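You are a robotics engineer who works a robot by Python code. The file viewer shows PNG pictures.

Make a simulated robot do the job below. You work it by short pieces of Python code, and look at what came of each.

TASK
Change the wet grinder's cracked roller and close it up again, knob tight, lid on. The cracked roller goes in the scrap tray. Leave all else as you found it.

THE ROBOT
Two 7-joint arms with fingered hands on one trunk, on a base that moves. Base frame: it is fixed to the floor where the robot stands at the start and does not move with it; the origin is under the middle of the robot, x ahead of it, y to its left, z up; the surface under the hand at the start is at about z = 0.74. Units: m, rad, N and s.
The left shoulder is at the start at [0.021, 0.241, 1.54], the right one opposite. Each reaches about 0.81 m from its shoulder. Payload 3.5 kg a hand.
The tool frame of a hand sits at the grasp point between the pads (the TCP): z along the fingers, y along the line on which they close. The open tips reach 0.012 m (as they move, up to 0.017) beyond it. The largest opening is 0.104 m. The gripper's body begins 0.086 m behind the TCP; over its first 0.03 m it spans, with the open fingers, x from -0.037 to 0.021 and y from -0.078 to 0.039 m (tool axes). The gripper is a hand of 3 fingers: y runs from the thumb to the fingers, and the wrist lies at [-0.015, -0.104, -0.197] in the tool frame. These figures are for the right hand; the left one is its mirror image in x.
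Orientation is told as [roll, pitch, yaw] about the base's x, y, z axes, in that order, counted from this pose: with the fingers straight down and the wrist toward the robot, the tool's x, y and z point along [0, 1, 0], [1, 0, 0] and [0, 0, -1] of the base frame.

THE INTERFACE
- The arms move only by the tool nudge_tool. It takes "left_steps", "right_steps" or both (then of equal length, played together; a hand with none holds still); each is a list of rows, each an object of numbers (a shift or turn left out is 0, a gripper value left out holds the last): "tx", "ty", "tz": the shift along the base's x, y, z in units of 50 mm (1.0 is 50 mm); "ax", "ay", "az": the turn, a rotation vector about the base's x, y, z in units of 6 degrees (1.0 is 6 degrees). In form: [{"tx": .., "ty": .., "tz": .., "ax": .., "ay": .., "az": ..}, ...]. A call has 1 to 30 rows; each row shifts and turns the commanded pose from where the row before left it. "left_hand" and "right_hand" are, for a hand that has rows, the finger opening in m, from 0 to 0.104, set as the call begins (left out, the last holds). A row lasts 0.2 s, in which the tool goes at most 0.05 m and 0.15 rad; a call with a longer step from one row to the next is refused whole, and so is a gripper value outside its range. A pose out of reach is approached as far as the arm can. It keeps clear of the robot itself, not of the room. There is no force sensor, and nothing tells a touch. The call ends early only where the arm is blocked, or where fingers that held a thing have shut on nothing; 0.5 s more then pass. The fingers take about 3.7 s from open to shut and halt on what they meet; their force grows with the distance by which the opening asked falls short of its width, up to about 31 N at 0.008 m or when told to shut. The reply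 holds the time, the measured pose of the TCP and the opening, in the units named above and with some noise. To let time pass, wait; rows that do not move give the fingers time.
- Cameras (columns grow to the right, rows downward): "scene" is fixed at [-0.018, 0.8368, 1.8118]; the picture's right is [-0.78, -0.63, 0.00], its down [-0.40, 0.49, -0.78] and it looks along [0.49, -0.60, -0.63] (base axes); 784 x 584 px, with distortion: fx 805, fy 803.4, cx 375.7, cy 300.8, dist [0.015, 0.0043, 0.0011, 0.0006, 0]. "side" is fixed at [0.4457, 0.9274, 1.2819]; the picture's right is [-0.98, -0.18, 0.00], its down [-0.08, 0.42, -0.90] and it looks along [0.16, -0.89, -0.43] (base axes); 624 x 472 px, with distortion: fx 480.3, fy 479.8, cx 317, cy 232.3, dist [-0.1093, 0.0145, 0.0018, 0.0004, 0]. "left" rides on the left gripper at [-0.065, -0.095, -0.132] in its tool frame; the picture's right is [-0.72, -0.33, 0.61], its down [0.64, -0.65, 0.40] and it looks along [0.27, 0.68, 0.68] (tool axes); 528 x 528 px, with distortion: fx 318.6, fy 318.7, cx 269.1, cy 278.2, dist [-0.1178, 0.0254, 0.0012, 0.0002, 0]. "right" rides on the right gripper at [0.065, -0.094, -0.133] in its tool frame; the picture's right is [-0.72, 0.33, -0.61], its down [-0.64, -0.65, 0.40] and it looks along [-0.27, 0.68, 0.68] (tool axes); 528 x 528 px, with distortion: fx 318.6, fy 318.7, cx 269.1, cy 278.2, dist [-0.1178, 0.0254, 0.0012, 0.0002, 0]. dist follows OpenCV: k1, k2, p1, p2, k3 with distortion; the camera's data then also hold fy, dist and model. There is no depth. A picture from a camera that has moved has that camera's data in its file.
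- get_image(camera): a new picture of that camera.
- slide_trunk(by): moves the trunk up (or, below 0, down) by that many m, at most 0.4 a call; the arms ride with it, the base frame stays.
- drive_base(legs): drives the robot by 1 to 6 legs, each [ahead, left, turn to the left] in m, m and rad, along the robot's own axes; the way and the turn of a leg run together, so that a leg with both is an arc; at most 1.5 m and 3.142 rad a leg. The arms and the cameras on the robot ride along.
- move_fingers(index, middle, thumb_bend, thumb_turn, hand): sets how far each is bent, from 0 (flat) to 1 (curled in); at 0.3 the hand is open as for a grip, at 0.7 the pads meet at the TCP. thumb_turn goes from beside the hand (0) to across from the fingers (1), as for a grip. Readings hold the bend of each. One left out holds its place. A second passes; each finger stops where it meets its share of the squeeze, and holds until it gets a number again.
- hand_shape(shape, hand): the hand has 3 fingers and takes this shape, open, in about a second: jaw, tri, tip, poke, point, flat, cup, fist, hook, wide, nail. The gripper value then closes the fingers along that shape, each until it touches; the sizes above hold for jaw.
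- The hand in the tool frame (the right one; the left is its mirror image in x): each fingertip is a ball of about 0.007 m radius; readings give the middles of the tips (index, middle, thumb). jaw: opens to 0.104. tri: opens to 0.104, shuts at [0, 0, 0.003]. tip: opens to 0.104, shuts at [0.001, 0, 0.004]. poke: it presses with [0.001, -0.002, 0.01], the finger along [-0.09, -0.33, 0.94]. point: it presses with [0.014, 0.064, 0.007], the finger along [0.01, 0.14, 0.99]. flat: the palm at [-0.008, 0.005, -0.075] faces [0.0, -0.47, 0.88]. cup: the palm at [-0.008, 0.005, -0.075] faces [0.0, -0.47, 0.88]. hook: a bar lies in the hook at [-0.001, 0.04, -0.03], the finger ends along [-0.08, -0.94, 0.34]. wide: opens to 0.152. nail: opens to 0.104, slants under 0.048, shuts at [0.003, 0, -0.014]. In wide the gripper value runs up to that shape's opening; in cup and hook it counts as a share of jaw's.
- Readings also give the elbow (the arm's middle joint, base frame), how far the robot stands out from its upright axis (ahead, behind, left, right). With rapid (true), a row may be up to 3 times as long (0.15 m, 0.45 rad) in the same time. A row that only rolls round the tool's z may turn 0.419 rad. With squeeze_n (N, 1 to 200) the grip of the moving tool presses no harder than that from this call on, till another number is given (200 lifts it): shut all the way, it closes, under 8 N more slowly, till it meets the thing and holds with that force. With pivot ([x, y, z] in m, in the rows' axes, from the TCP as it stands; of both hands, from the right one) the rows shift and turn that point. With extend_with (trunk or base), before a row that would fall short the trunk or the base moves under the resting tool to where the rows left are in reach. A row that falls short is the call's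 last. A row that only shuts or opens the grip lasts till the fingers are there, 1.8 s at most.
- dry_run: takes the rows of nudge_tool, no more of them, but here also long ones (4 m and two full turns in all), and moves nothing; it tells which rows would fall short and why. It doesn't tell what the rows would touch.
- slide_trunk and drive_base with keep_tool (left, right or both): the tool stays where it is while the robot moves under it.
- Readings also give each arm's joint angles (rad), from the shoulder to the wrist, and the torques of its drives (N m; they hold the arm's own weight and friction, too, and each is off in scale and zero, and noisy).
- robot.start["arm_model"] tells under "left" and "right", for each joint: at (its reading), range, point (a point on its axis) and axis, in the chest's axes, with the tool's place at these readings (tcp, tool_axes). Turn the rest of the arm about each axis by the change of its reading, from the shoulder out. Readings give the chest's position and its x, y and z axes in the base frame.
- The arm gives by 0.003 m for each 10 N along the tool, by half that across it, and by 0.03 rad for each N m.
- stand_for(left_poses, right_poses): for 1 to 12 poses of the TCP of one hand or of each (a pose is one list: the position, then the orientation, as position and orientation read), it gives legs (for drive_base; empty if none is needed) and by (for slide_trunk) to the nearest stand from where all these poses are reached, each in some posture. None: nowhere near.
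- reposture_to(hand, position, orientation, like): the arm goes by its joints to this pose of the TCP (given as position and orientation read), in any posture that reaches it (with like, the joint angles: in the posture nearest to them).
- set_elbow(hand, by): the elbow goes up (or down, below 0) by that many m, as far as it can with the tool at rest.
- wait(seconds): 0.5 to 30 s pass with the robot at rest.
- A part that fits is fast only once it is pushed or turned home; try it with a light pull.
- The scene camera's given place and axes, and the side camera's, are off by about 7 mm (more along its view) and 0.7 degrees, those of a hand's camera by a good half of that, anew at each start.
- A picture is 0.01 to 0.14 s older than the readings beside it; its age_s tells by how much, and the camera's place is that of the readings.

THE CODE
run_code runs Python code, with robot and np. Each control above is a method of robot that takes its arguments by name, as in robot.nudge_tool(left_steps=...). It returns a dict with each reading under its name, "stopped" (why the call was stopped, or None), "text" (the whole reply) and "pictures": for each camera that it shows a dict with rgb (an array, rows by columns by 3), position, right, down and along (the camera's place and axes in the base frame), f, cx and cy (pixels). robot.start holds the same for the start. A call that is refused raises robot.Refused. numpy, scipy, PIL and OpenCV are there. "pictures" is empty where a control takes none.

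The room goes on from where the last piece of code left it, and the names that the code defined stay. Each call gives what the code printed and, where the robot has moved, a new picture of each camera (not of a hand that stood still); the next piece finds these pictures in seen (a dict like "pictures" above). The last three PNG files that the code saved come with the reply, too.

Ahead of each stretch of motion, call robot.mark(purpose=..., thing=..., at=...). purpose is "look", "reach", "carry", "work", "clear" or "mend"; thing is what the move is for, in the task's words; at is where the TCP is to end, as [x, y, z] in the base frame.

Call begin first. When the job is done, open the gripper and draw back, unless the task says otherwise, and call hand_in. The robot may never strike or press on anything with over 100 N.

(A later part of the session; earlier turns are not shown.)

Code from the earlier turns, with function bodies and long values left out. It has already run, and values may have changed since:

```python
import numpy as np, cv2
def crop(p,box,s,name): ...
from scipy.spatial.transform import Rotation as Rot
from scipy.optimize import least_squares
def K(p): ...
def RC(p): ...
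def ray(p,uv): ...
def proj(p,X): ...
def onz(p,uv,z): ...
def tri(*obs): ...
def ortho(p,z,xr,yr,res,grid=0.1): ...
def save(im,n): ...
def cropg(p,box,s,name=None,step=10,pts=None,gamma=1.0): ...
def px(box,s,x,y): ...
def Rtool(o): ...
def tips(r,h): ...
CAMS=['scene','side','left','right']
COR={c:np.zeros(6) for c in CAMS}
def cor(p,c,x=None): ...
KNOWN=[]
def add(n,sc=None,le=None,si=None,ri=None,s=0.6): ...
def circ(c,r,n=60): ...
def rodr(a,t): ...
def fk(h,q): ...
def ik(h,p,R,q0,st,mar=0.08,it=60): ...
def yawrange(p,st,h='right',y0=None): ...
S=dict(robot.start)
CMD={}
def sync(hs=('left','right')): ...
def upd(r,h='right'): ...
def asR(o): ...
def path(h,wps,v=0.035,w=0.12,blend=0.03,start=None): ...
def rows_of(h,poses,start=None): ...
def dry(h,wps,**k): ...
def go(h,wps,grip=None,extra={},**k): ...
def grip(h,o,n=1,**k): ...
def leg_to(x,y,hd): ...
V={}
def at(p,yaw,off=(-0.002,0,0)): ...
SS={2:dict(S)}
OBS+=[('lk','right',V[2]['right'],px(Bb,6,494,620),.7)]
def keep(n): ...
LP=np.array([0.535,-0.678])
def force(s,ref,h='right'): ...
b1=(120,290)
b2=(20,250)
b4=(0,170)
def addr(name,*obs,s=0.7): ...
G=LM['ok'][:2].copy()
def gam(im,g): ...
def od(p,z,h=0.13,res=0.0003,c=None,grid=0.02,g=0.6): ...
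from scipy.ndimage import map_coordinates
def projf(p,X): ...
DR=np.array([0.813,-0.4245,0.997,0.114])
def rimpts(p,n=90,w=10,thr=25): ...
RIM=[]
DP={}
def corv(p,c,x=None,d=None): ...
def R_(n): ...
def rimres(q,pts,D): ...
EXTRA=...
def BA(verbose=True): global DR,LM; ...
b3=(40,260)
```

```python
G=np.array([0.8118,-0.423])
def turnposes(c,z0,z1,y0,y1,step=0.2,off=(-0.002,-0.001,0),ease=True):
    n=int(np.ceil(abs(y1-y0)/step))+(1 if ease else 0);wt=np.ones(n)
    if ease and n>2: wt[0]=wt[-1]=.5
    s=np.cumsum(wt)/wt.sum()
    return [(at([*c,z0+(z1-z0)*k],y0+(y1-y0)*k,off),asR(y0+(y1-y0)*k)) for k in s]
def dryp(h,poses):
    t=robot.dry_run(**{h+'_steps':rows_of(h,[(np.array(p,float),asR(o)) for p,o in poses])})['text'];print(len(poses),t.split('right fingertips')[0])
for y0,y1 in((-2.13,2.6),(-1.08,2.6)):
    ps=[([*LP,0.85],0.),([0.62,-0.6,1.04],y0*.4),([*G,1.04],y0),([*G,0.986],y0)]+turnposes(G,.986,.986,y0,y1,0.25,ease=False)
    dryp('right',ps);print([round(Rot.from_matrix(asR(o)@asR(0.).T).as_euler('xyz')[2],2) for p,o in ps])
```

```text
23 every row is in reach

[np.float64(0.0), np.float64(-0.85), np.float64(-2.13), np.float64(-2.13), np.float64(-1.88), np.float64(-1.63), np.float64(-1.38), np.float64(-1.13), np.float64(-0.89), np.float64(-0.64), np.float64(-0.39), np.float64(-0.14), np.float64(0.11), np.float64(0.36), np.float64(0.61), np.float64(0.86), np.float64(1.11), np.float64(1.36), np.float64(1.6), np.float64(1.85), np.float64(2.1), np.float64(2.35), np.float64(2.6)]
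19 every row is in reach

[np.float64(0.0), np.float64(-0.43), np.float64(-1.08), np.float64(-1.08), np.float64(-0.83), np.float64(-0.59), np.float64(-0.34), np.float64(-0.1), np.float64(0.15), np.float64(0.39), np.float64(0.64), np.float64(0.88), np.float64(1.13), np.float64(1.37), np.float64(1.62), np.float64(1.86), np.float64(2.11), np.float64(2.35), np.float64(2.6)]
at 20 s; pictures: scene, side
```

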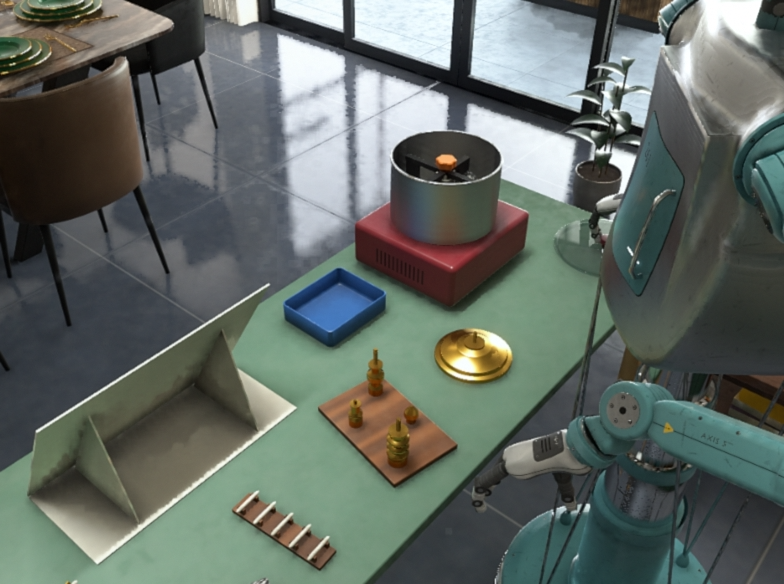

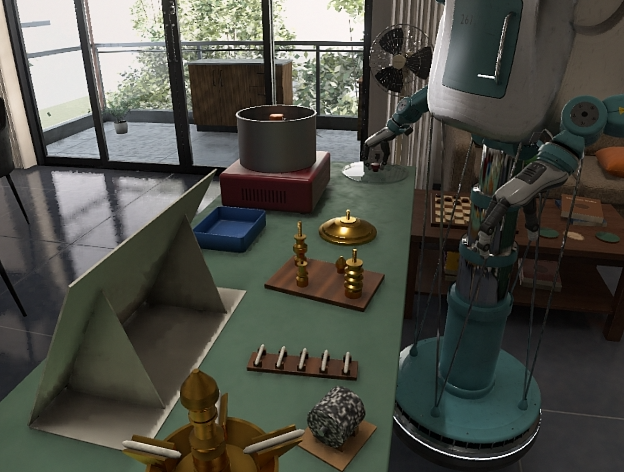

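```python
LIDPARK=np.array(S['right_position'])
robot.mark(purpose='clear',thing='lid',at=[*LP,0.85])
grip('right',0.062)
Y0=-0.035-2*np.pi/3; OFF=(-0.002,-0.001,0)
robot.mark(purpose='reach',thing='knob',at=list(at([*G,0.986],Y0,OFF)))
r=go('right',[([*LP,0.85],0.),([0.62,-0.6,1.04],Y0*.4),(at([*G,1.045],Y0,OFF),Y0),(at([*G,1.02],Y0,OFF),Y0)],v=0.04,w=0.14,blend=0.025)
print(CMD['right'][0],S['right_joint angles'])
```

```text
t 21.6 stopped: None | right [0.5343, -0.6782, 0.7666] [-0.005, 0.003, 0.001] open 0.0633 elbow [0.2615, -0.5651, 1.1449] chest [0.2154, -0.2144, 1.3803]
t 25.9 stopped: None | right [0.812, -0.4237, 1.0207] [-0.004, 0.004, -2.129] open 0.0636 elbow [0.5774, -0.2867, 1.1954] chest [0.2153, -0.2143, 1.3802]
[ 0.813  -0.4249  1.02  ] [0.887, 0.007, 0.892, 1.141, -1.272, -1.915, 1.758]
at 26 s; pictures: scene, right, side
```

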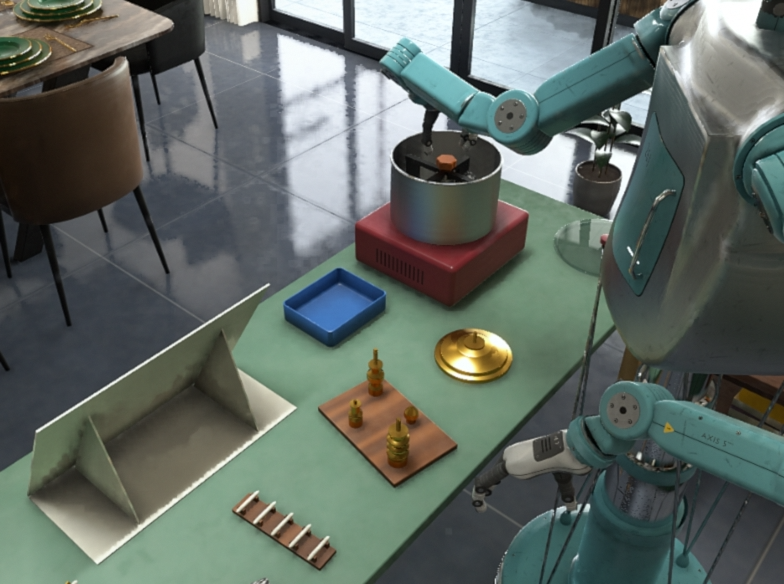

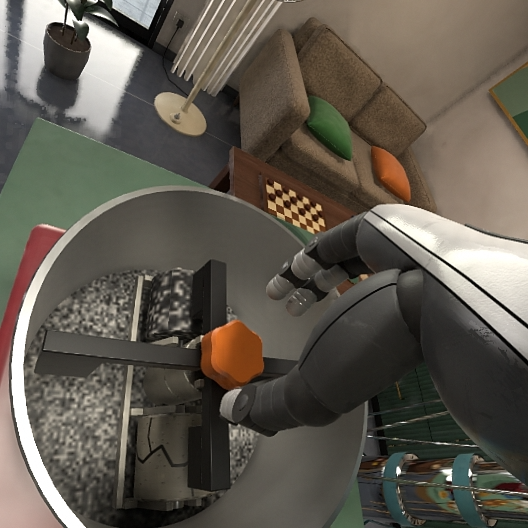

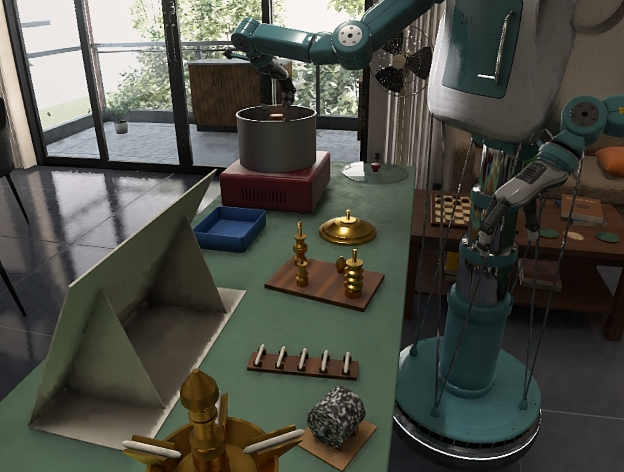

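```python
keep(7)
pts=np.vstack([circ(DR[:3],DR[3],120),[LM[k] for k in('ok','yL1','yL2','yR2','yN1','slotA','slotB')]])
b7=(20,240,320,528);cropg(R_(7),b7,4,'a.png',20,pts,gamma=0.55);
```

```text
at 26 s; pictures: a.png
```

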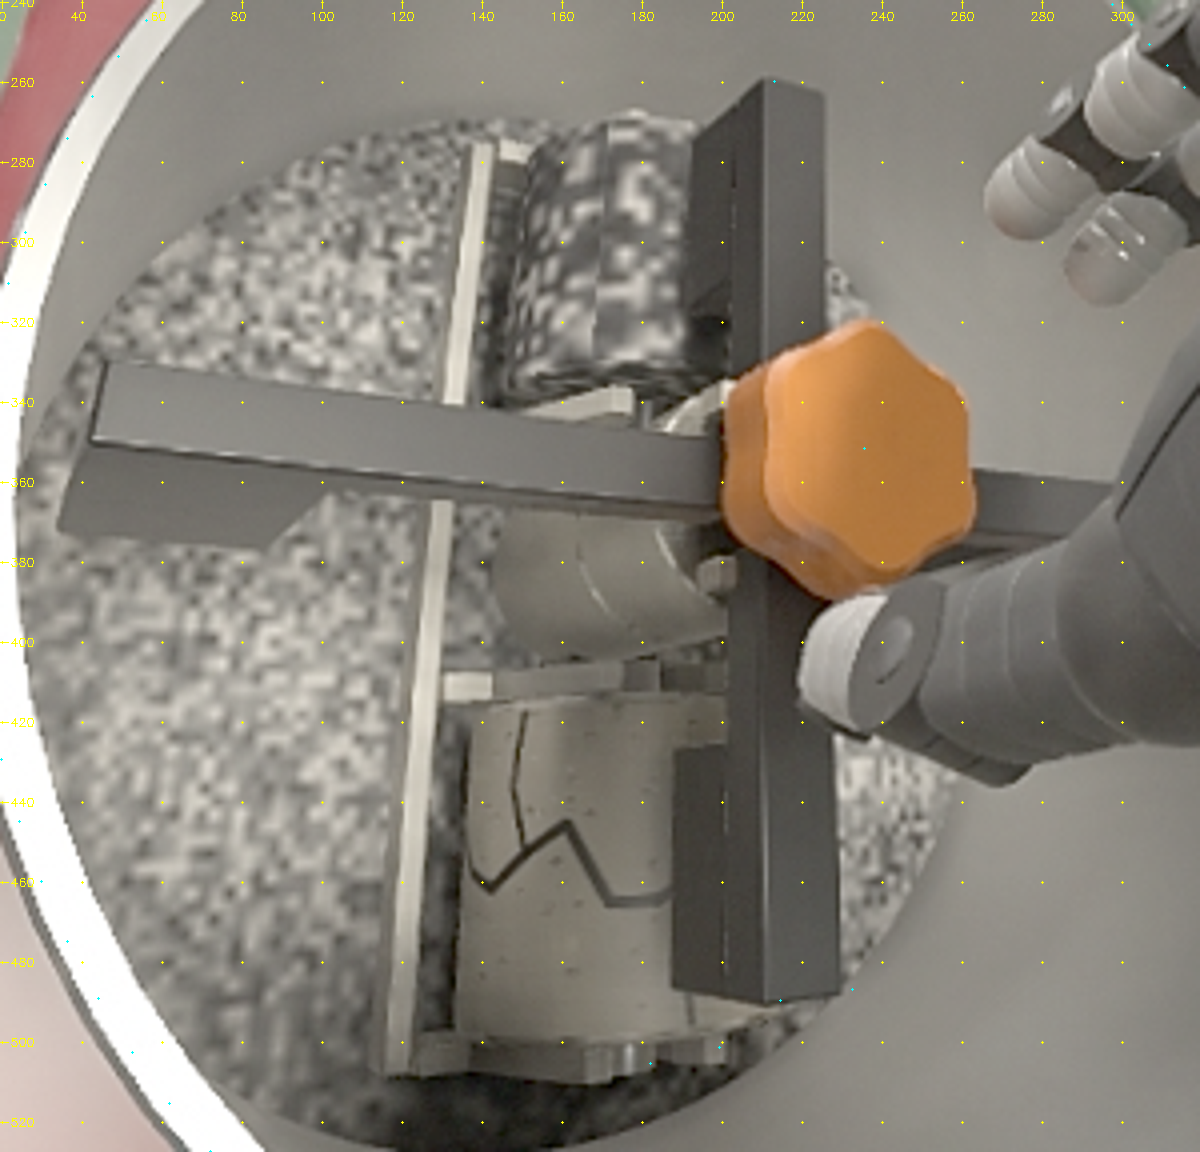

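```python
addr('yR2',(7,b7,4,765,78));addr('yL2',(7,b7,4,763,1002));addr('yL1',(7,b7,4,840,991));addr('ok',(7,b7,4,870,447))
addr('slotB',(7,b7,4,596,1063),s=1);addr('slotA',(7,b7,4,714,1052),s=1.5)
addr('yR1',(7,b7,4,825,92),(4,b4,3,756,806),(3,b3,4,1019,698))
addr('yF1',(7,b7,4,94,439),(2,b2,4,913,119));addr('yF2',(7,b7,4,109,361),(2,b2,4,946,148),s=1.2)
RIM.append(('right',V[7]['right'],rimpts(R_(7))))
BA()
```

```text
rim right 44 0.28
rim right 54 0.13
rim right 32 0.36
rim right 51 0.13
rim scene 37 0.12
rim right 42 0.19
[ 0.      0.0028  0.0022 -0.0023 -0.0007 -0.0032] drum [ 0.811  -0.4228  0.998   0.1138]
cr1 [0.4508 0.436  0.7428]
cr2 [0.4894 0.5172 0.7433]
lk [ 0.811  -0.423   1.0252]
ok [ 0.8112 -0.4228  0.9884]
slotA [ 0.8035 -0.3317  0.9134]
slotB [ 0.8254 -0.3327  0.9138]
tc [ 0.3924 -0.8053  0.7355]
yF1 [ 0.9142 -0.4212  0.965 ]
yF2 [ 0.9141 -0.4316  0.965 ]
yL1 [ 0.8074 -0.3455  0.9643]
yL2 [ 0.82   -0.3459  0.9641]
yN1 [ 0.7081 -0.4138  0.9643]
yR1 [ 0.8017 -0.4997  0.9647]
yR2 [ 0.8148 -0.5002  0.9643]
view 1 [-0.0009  0.0012  0.0006 -0.0003  0.0003 -0.0002]
view 2 [ 0.0014  0.0022  0.0007 -0.0004 -0.0001 -0.0001]
view 3 [-0.0007  0.0009 -0.0003  0.0002  0.0001  0.0004]
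view 4 [-0.0008 -0.0028 -0.0001  0.0004 -0.0003  0.0001]
view 7 [ 0.0002 -0.0012  0.0007  0.0002  0.0001 -0.0002]
at 26 s; pictures: none, as the robot has not moved
```

```python
G=np.array([0.8112,-0.4228])
go('right',[(at([*G,0.9845],Y0,OFF),Y0)],v=0.015);ref=dict(S)
r=grip('right',0.0,squeeze_n=200);print(S['right_fingertips'],force(S,ref),CMD['right'][0])
```

```text
t 27.0 stopped: None | right [0.811, -0.4251, 0.9849] [-0.004, 0.004, -2.129] open 0.0636 elbow [0.5748, -0.2968, 1.1902] chest [0.2155, -0.2144, 1.3802]
t 29.1 stopped: None | right [0.8115, -0.4252, 0.9844] [-0.004, 0.004, -2.129] open 0.0291 elbow [0.5797, -0.2932, 1.1869] chest [0.2154, -0.2147, 1.3802]
[[0.0062, 0.0214, 0.0047], [-0.011, 0.0204, 0.0044], [0.0, -0.0259, 0.0029]] [ 0.1 -1.6 -0. ] [ 0.8124 -0.4247  0.9845]
at 29 s; pictures: scene, right, side
```

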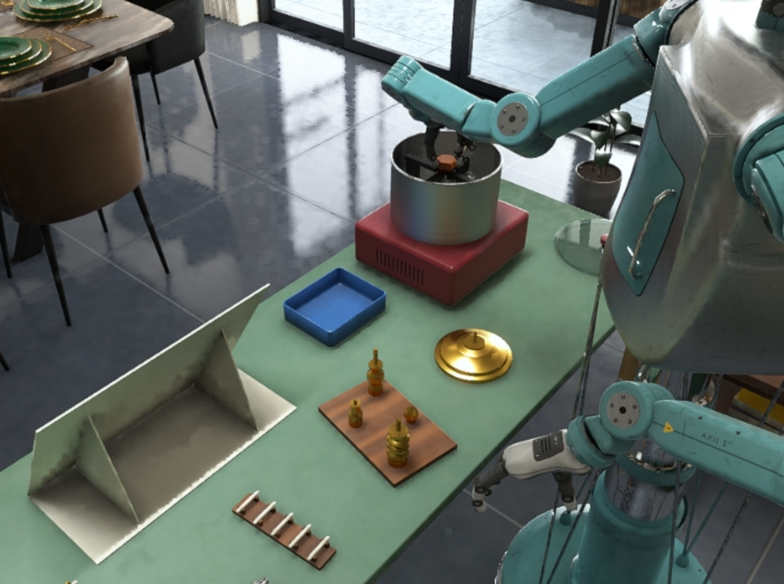

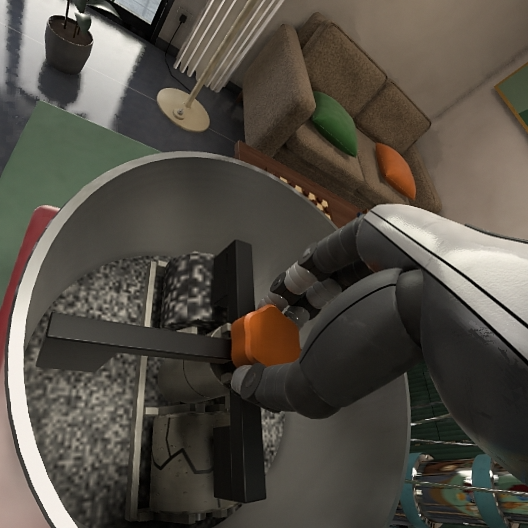

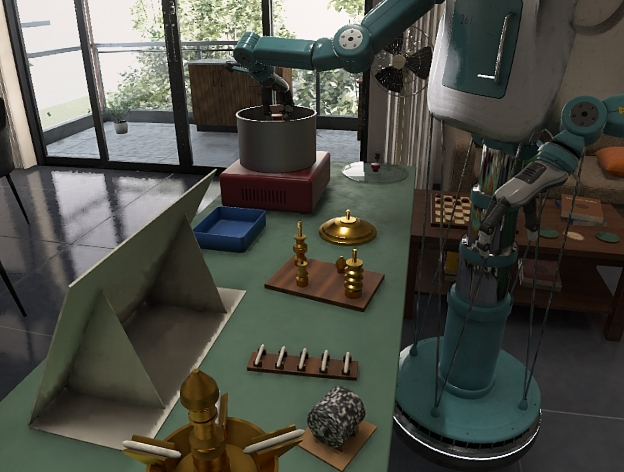

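```python
keep(8);OFF=(-0.002,-0.002,0)
def play(h,poses,grip=None,**extra):
    while poses:
        ch,poses=poses[:30],poses[30:];a={h+'_steps':rows_of(h,ch),**extra}
        if grip is not None:a[h+'_hand']=grip
        r=upd(robot.nudge_tool(**a),h)
        if r['stopped']: print(r['text']);sync([h]);return r
        CMD[h]=ch[-1]
    return r
def intool(X,s=None,h='right'):
    s=s or S;return (np.array(X)-s[h+'_position'])@Rtool(s[h+'_orientation'])
def st(): print('cmd',CMD['right'][0],'G in tool',intool([*G,0.9884]),'tips',S['right_fingertips'],'\nq',S['right_joint angles'],'tq',S['right_joint torques'])
robot.mark(purpose='work',thing='knob',at=[*G,0.986])
Y1=Y0+2*np.pi/3
play('right',turnposes(G,.9845,.9855,Y0,Y1,0.15,OFF));st()
```

```text
t 32.6 stopped: None | right [0.8135, -0.4207, 0.9846] [-0.002, -0.002, -0.031] open 0.0257 elbow [0.4486, -0.5031, 1.0995] chest [0.2158, -0.215, 1.3808]
cmd [ 0.8133 -0.4209  0.9855] G in tool [-0.0022 -0.0022 -0.0038] tips [[0.0038, 0.0208, 0.0042], [-0.0111, 0.02, 0.0038], [0.0, -0.0259, 0.0029]] 
q [-0.03, 0.398, 0.44, 1.855, 0.208, -1.33, 0.323] tq [6.02, 9.32, 0.86, 6.33, 0.82, 0.73, 0.13]
at 33 s; pictures: scene, right, side
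```

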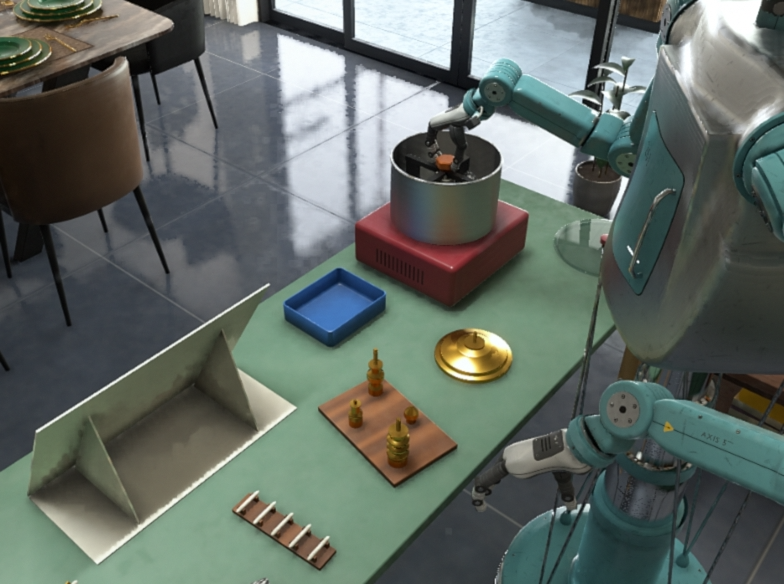

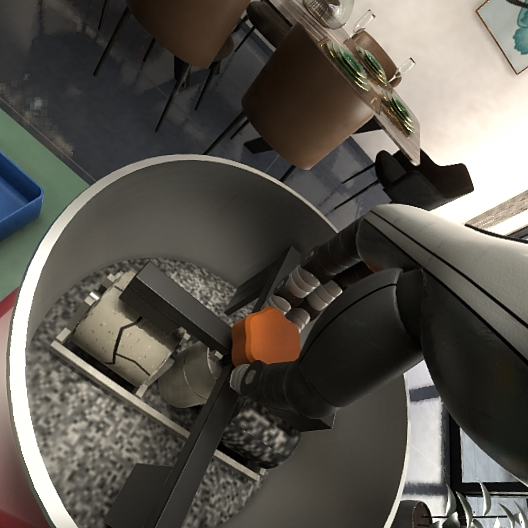

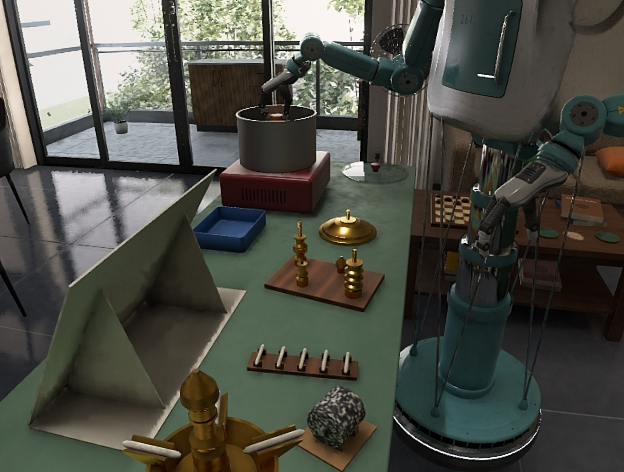

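```python
keep(9)
Y2=2.55
ps=turnposes(G,.9855,.9875,Y1,Y2,0.15,OFF);dryp('right',ps+[(ps[-1][0]+[0,0,0.04],ps[-1][1])])
play('right',ps);st()
def cmp(ps,box,s,name,g=0.6):
    save(np.hstack([cropg(p,box,s,None,20,gamma=g) for p in ps]),name)
def pic(c='right'): return robot.get_image(camera=c)['pictures'][c]
cmp([V[8]['right'],V[9]['right'],pic()],(215,285,315,410),5,'a.png')
```

```text
20 every row is in reach

t 36.8 stopped: None | right [0.8067, -0.4245, 0.9861] [-0.008, 0.002, 2.548] open 0.0257 elbow [0.6283, -0.4792, 1.2459] chest [0.2164, -0.2153, 1.3806]
cmd [ 0.8084 -0.4233  0.9875] G in tool [-0.0039 -0.0028 -0.0023] tips [[0.0029, 0.0195, 0.0038], [-0.011, 0.0201, 0.004], [-0.0006, -0.0252, 0.0023]] 
q [0.812, 0.798, -0.339, 0.576, 1.229, -1.913, -2.409] tq [11.69, 9.34, 2.93, 3.43, 0.89, -1.12, 0.02]
at 37 s; pictures: scene, right, side, a.png
```

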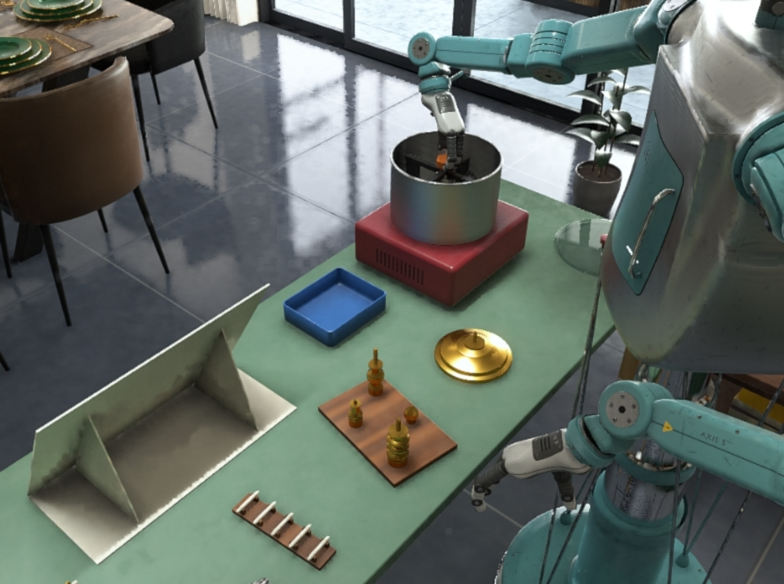

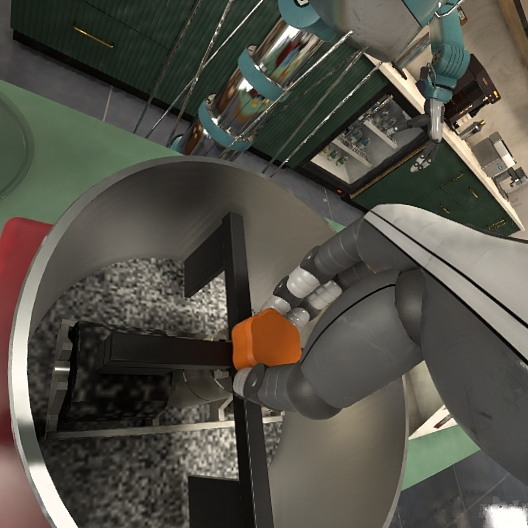

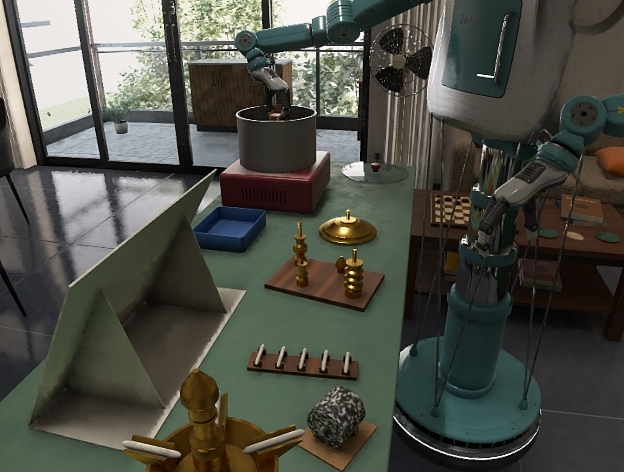

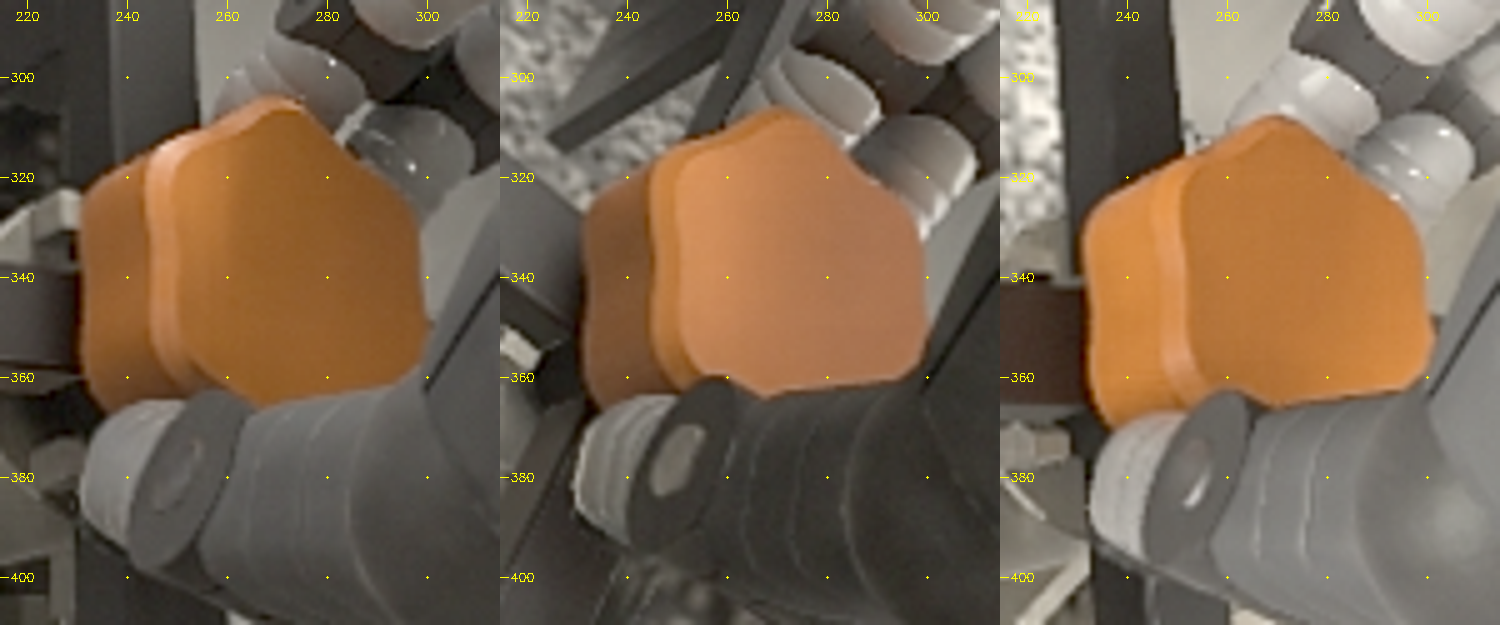

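```python
keep(10);ref=dict(S)
go('right',[(at([*G,0.9925],Y2,OFF),Y2)],v=0.004);st();print(force(S,ref))
cmp([V[10]['right'],pic()],(185,285,315,410),5,'a.png')
```

```text
t 37.3 stopped: None | right [0.8078, -0.4247, 0.9857] [-0.004, 0.002, 2.55] open 0.0243 elbow [0.629, -0.4788, 1.245] chest [0.2172, -0.2151, 1.3804]
cmd [ 0.8084 -0.4233  0.9925] G in tool [-0.0035 -0.0018 -0.0027] tips [[0.0029, 0.0195, 0.0038], [-0.011, 0.0201, 0.004], [-0.0006, -0.0252, 0.0023]] 
q [0.803, 0.801, -0.335, 0.593, 1.232, -1.92, -2.398] tq [14.81, 12.95, 4.11, 4.4, 1.06, -1.72, 0.14]
[-1.5  2.1 -9.7]
at 37 s; pictures: scene, side, a.png
```

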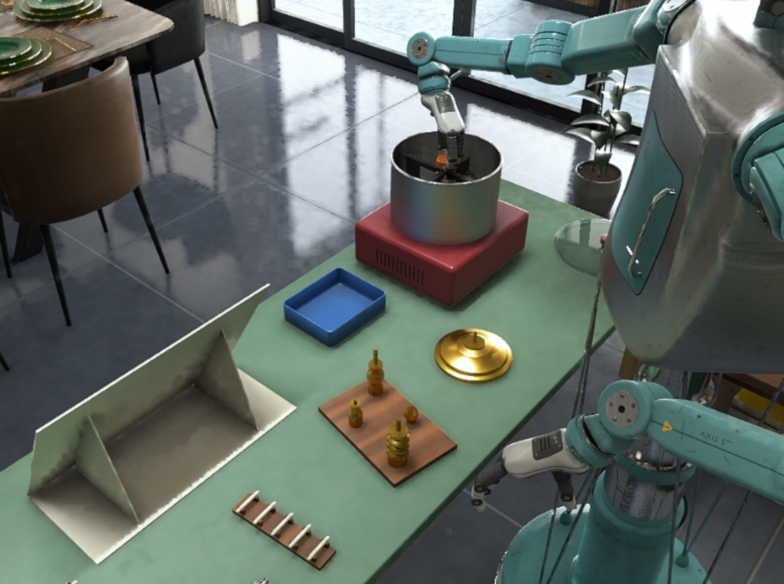

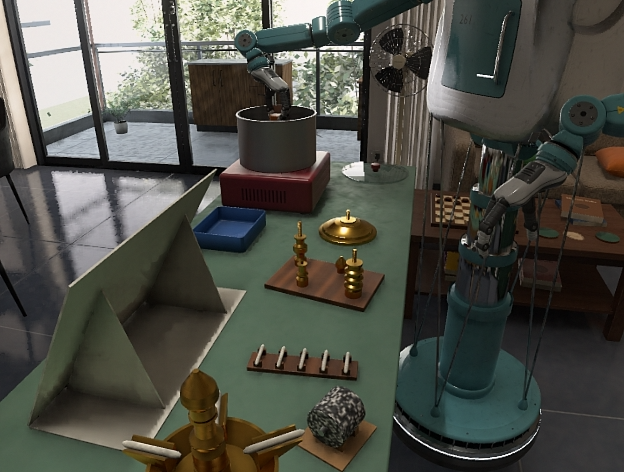

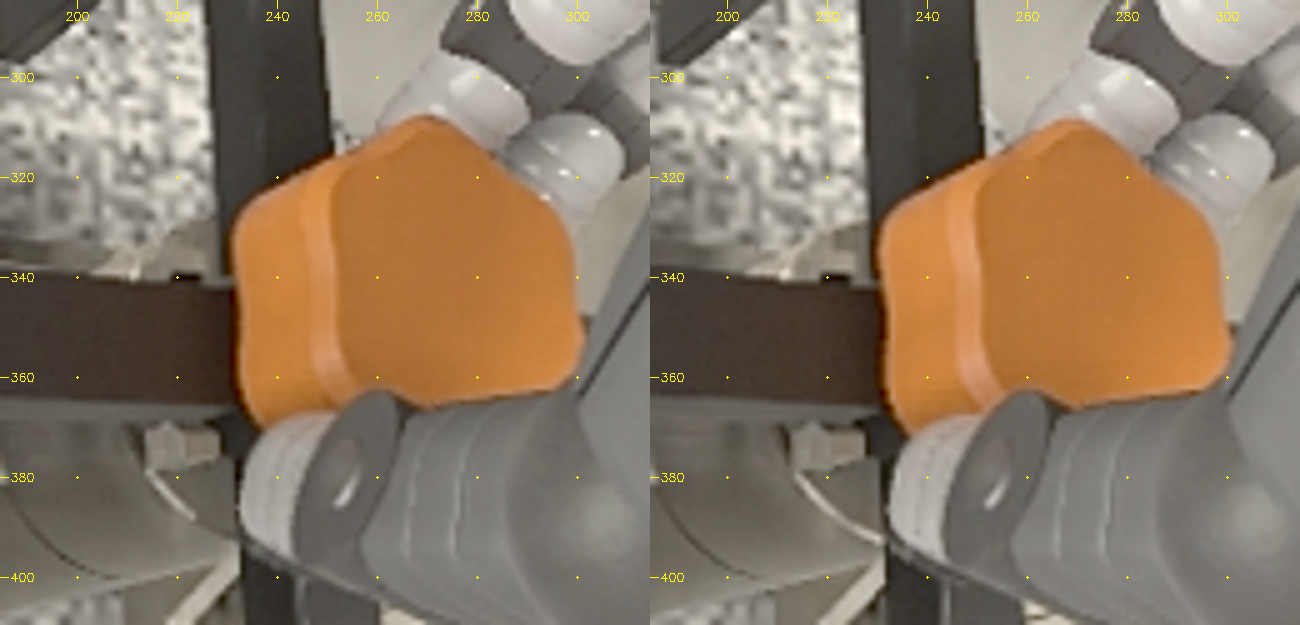

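```python
go('right',[(at([*G,0.9875],Y2,OFF),Y2)],v=0.006)
grip('right',0.062)
Y3=Y2-4*np.pi/3
play('right',turnposes(G,.9875,.9865,Y2,Y3,0.28,OFF));st();ref=dict(S)
grip('right',0.0);st();print(force(S,ref))
```

```text
t 37.8 stopped: None | right [0.807, -0.4246, 0.9866] [-0.006, 0.002, 2.55] open 0.0243 elbow [0.6258, -0.4766, 1.2448] chest [0.2172, -0.2141, 1.3809]
t 39.3 stopped: None | right [0.8067, -0.4234, 0.9868] [-0.004, 0.004, 2.55] open 0.0616 elbow [0.6263, -0.4804, 1.2424] chest [0.2153, -0.2136, 1.3798]
t 42.9 stopped: None | right [0.8129, -0.4249, 0.9867] [0.0, 0.002, -1.637] open 0.0616 elbow [0.5331, -0.3567, 1.1323] chest [0.2153, -0.2137, 1.3794]
cmd [ 0.8131 -0.4249  0.9865] G in tool [-0.0018 -0.002  -0.0017] tips [[0.006, 0.038, 0.0038], [-0.0105, 0.038, 0.0052], [0.0002, -0.0389, 0.0037]] 
q [0.517, 0.148, 0.429, 1.37, -0.759, -1.927, 1.539] tq [10.11, 6.13, -0.97, 4.12, -0.37, 0.03, 0.03]
t 44.9 stopped: None | right [0.813, -0.4248, 0.9863] [-0.001, 0.0, -1.636] open 0.0281 elbow [0.5335, -0.3589, 1.128] chest [0.2155, -0.2136, 1.3794]
cmd [ 0.8131 -0.4249  0.9865] G in tool [-0.0019 -0.0019 -0.0021] tips [[0.0068, 0.0209, 0.0034], [-0.0113, 0.0205, 0.0037], [0.0014, -0.0246, 0.0025]] 
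q [0.515, 0.148, 0.428, 1.37, -0.757, -1.925, 1.538] tq [9.45, 5.6, -0.52, 4.69, -0.48, -0.06, -0.01]
[ 0.6  0.3 -0.2]
at 45 s; pictures: scene, right, side
```

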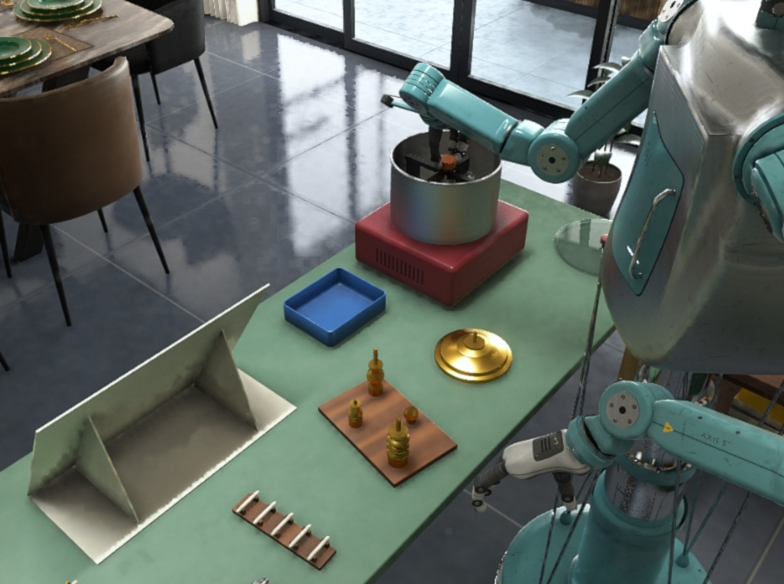

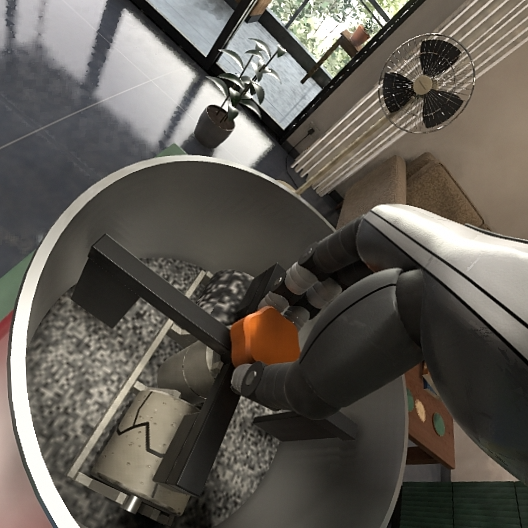

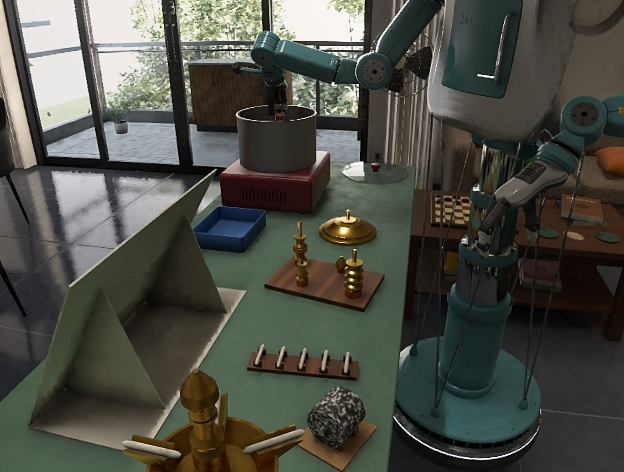

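```python
keep(11)
Y4=0.5
play('right',turnposes(G,.9875,.992,Y3,Y4,0.15,OFF));st()
```

```text
t 48.5 stopped: None | right [0.8113, -0.4224, 0.9885] [-0.001, 0.002, 0.504] open 0.0267 elbow [0.4629, -0.5666, 1.1447] chest [0.2173, -0.2157, 1.3811]
cmd [ 0.812  -0.4201  0.992 ] G in tool [-0.0003 -0.0003  0.0001] tips [[0.0069, 0.0206, 0.004], [-0.0114, 0.0206, 0.0035], [0.0014, -0.0246, 0.0025]] 
q [-0.141, 0.639, 0.431, 1.751, 0.757, -1.166, -0.147] tq [7.58, 15.5, 5.69, 7.51, 1.03, 1.11, 0.19]
at 48 s; pictures: scene, right, side
```

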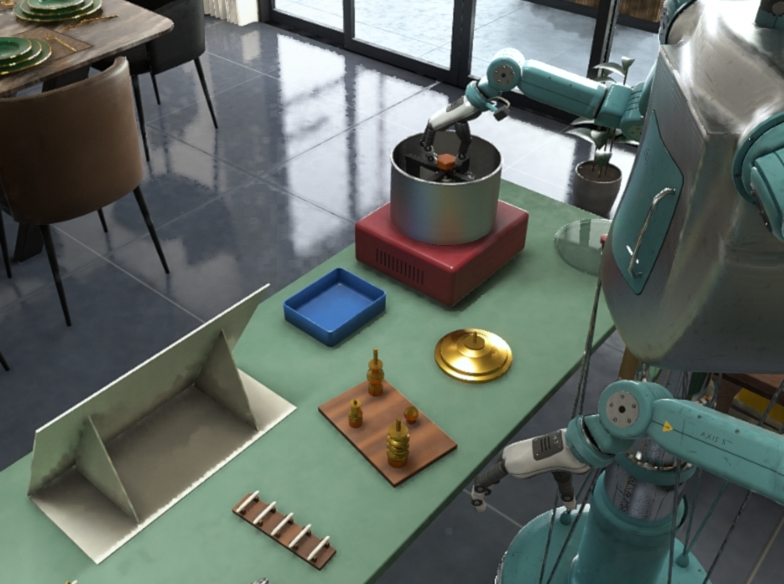

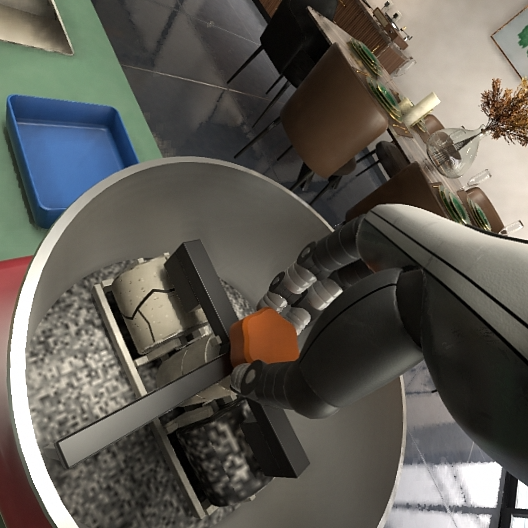

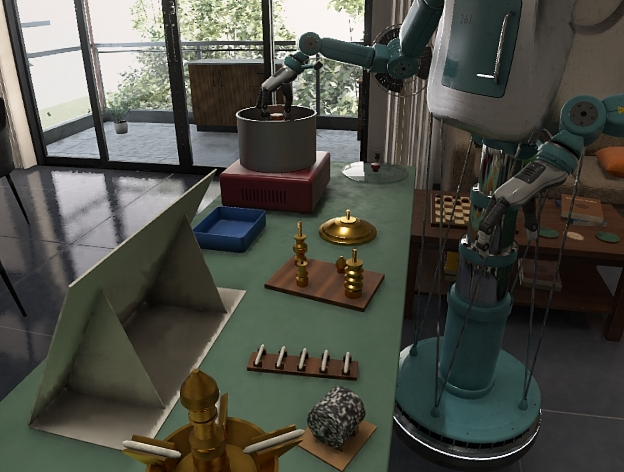

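```python
keep(12)
play('right',turnposes(G,.992,.9935,Y4,Y2,0.15,OFF));st()
```

```text
t 51.9 stopped: None | right [0.8088, -0.4241, 0.9869] [-0.012, -0.001, 2.548] open 0.026 elbow [0.6274, -0.4806, 1.2435] chest [0.2173, -0.2158, 1.3811]
cmd [ 0.8084 -0.4233  0.9935] G in tool [-0.0024 -0.0013 -0.0015] tips [[0.0069, 0.0206, 0.004], [-0.0121, 0.02, 0.0042], [0.0014, -0.0246, 0.0025]] 
q [0.813, 0.805, -0.356, 0.586, 1.251, -1.913, -2.4] tq [13.12, 12.04, 4.45, 3.89, 1.21, -1.45, 0.07]
at 52 s; pictures: scene, right, side
```

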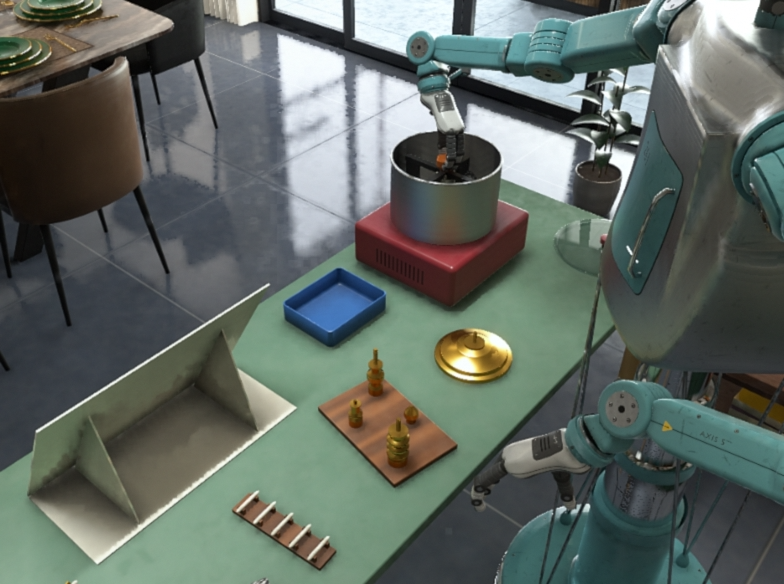

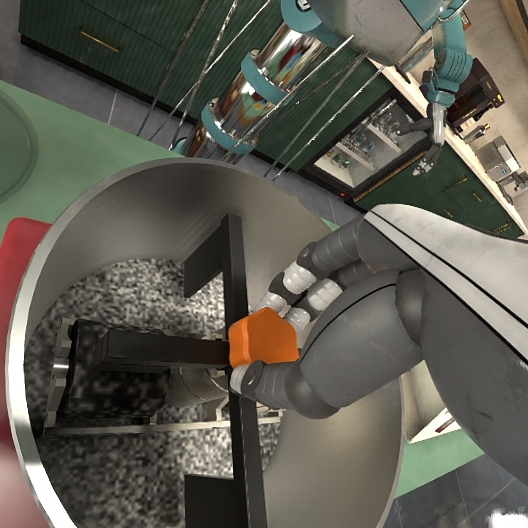

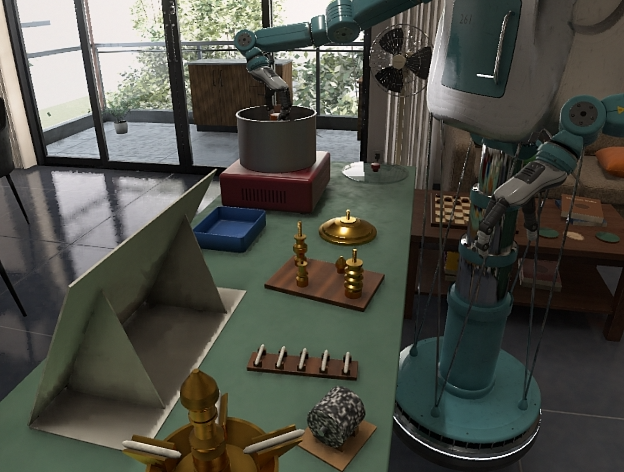

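```python
keep(13);print(force(S,SS[10]))
def avgpic(c,n=6):
    ps=[pic(c) for _ in range(n)];q=dict(ps[0]);q['rgb']=np.mean([p['rgb'] for p in ps],0).round().astype(np.uint8)
    for k in('position','right','down','along'): q[k]=np.mean([p[k] for p in ps],0)
    return q
cmp([V[6]['scene'],V[9]['scene'],V[12]['scene'],V[10]['scene'],V[13]['scene']],(430,142,462,182),10,'a.png')
pts=np.array([LM[k] for k in('ok','yL1','yL2','yR2','yN1','yR1','yF1','yF2')])
cropg(R_(13),(30,190,330,528),3.5,'b.png',20,pts,gamma=0.5)
cropg(R_(12),(30,220,330,528),4,'c.png',20,pts,gamma=0.5);
```

```text
[-1.   1.  -6.4]
at 52 s; pictures: a.png, b.png, c.png
```

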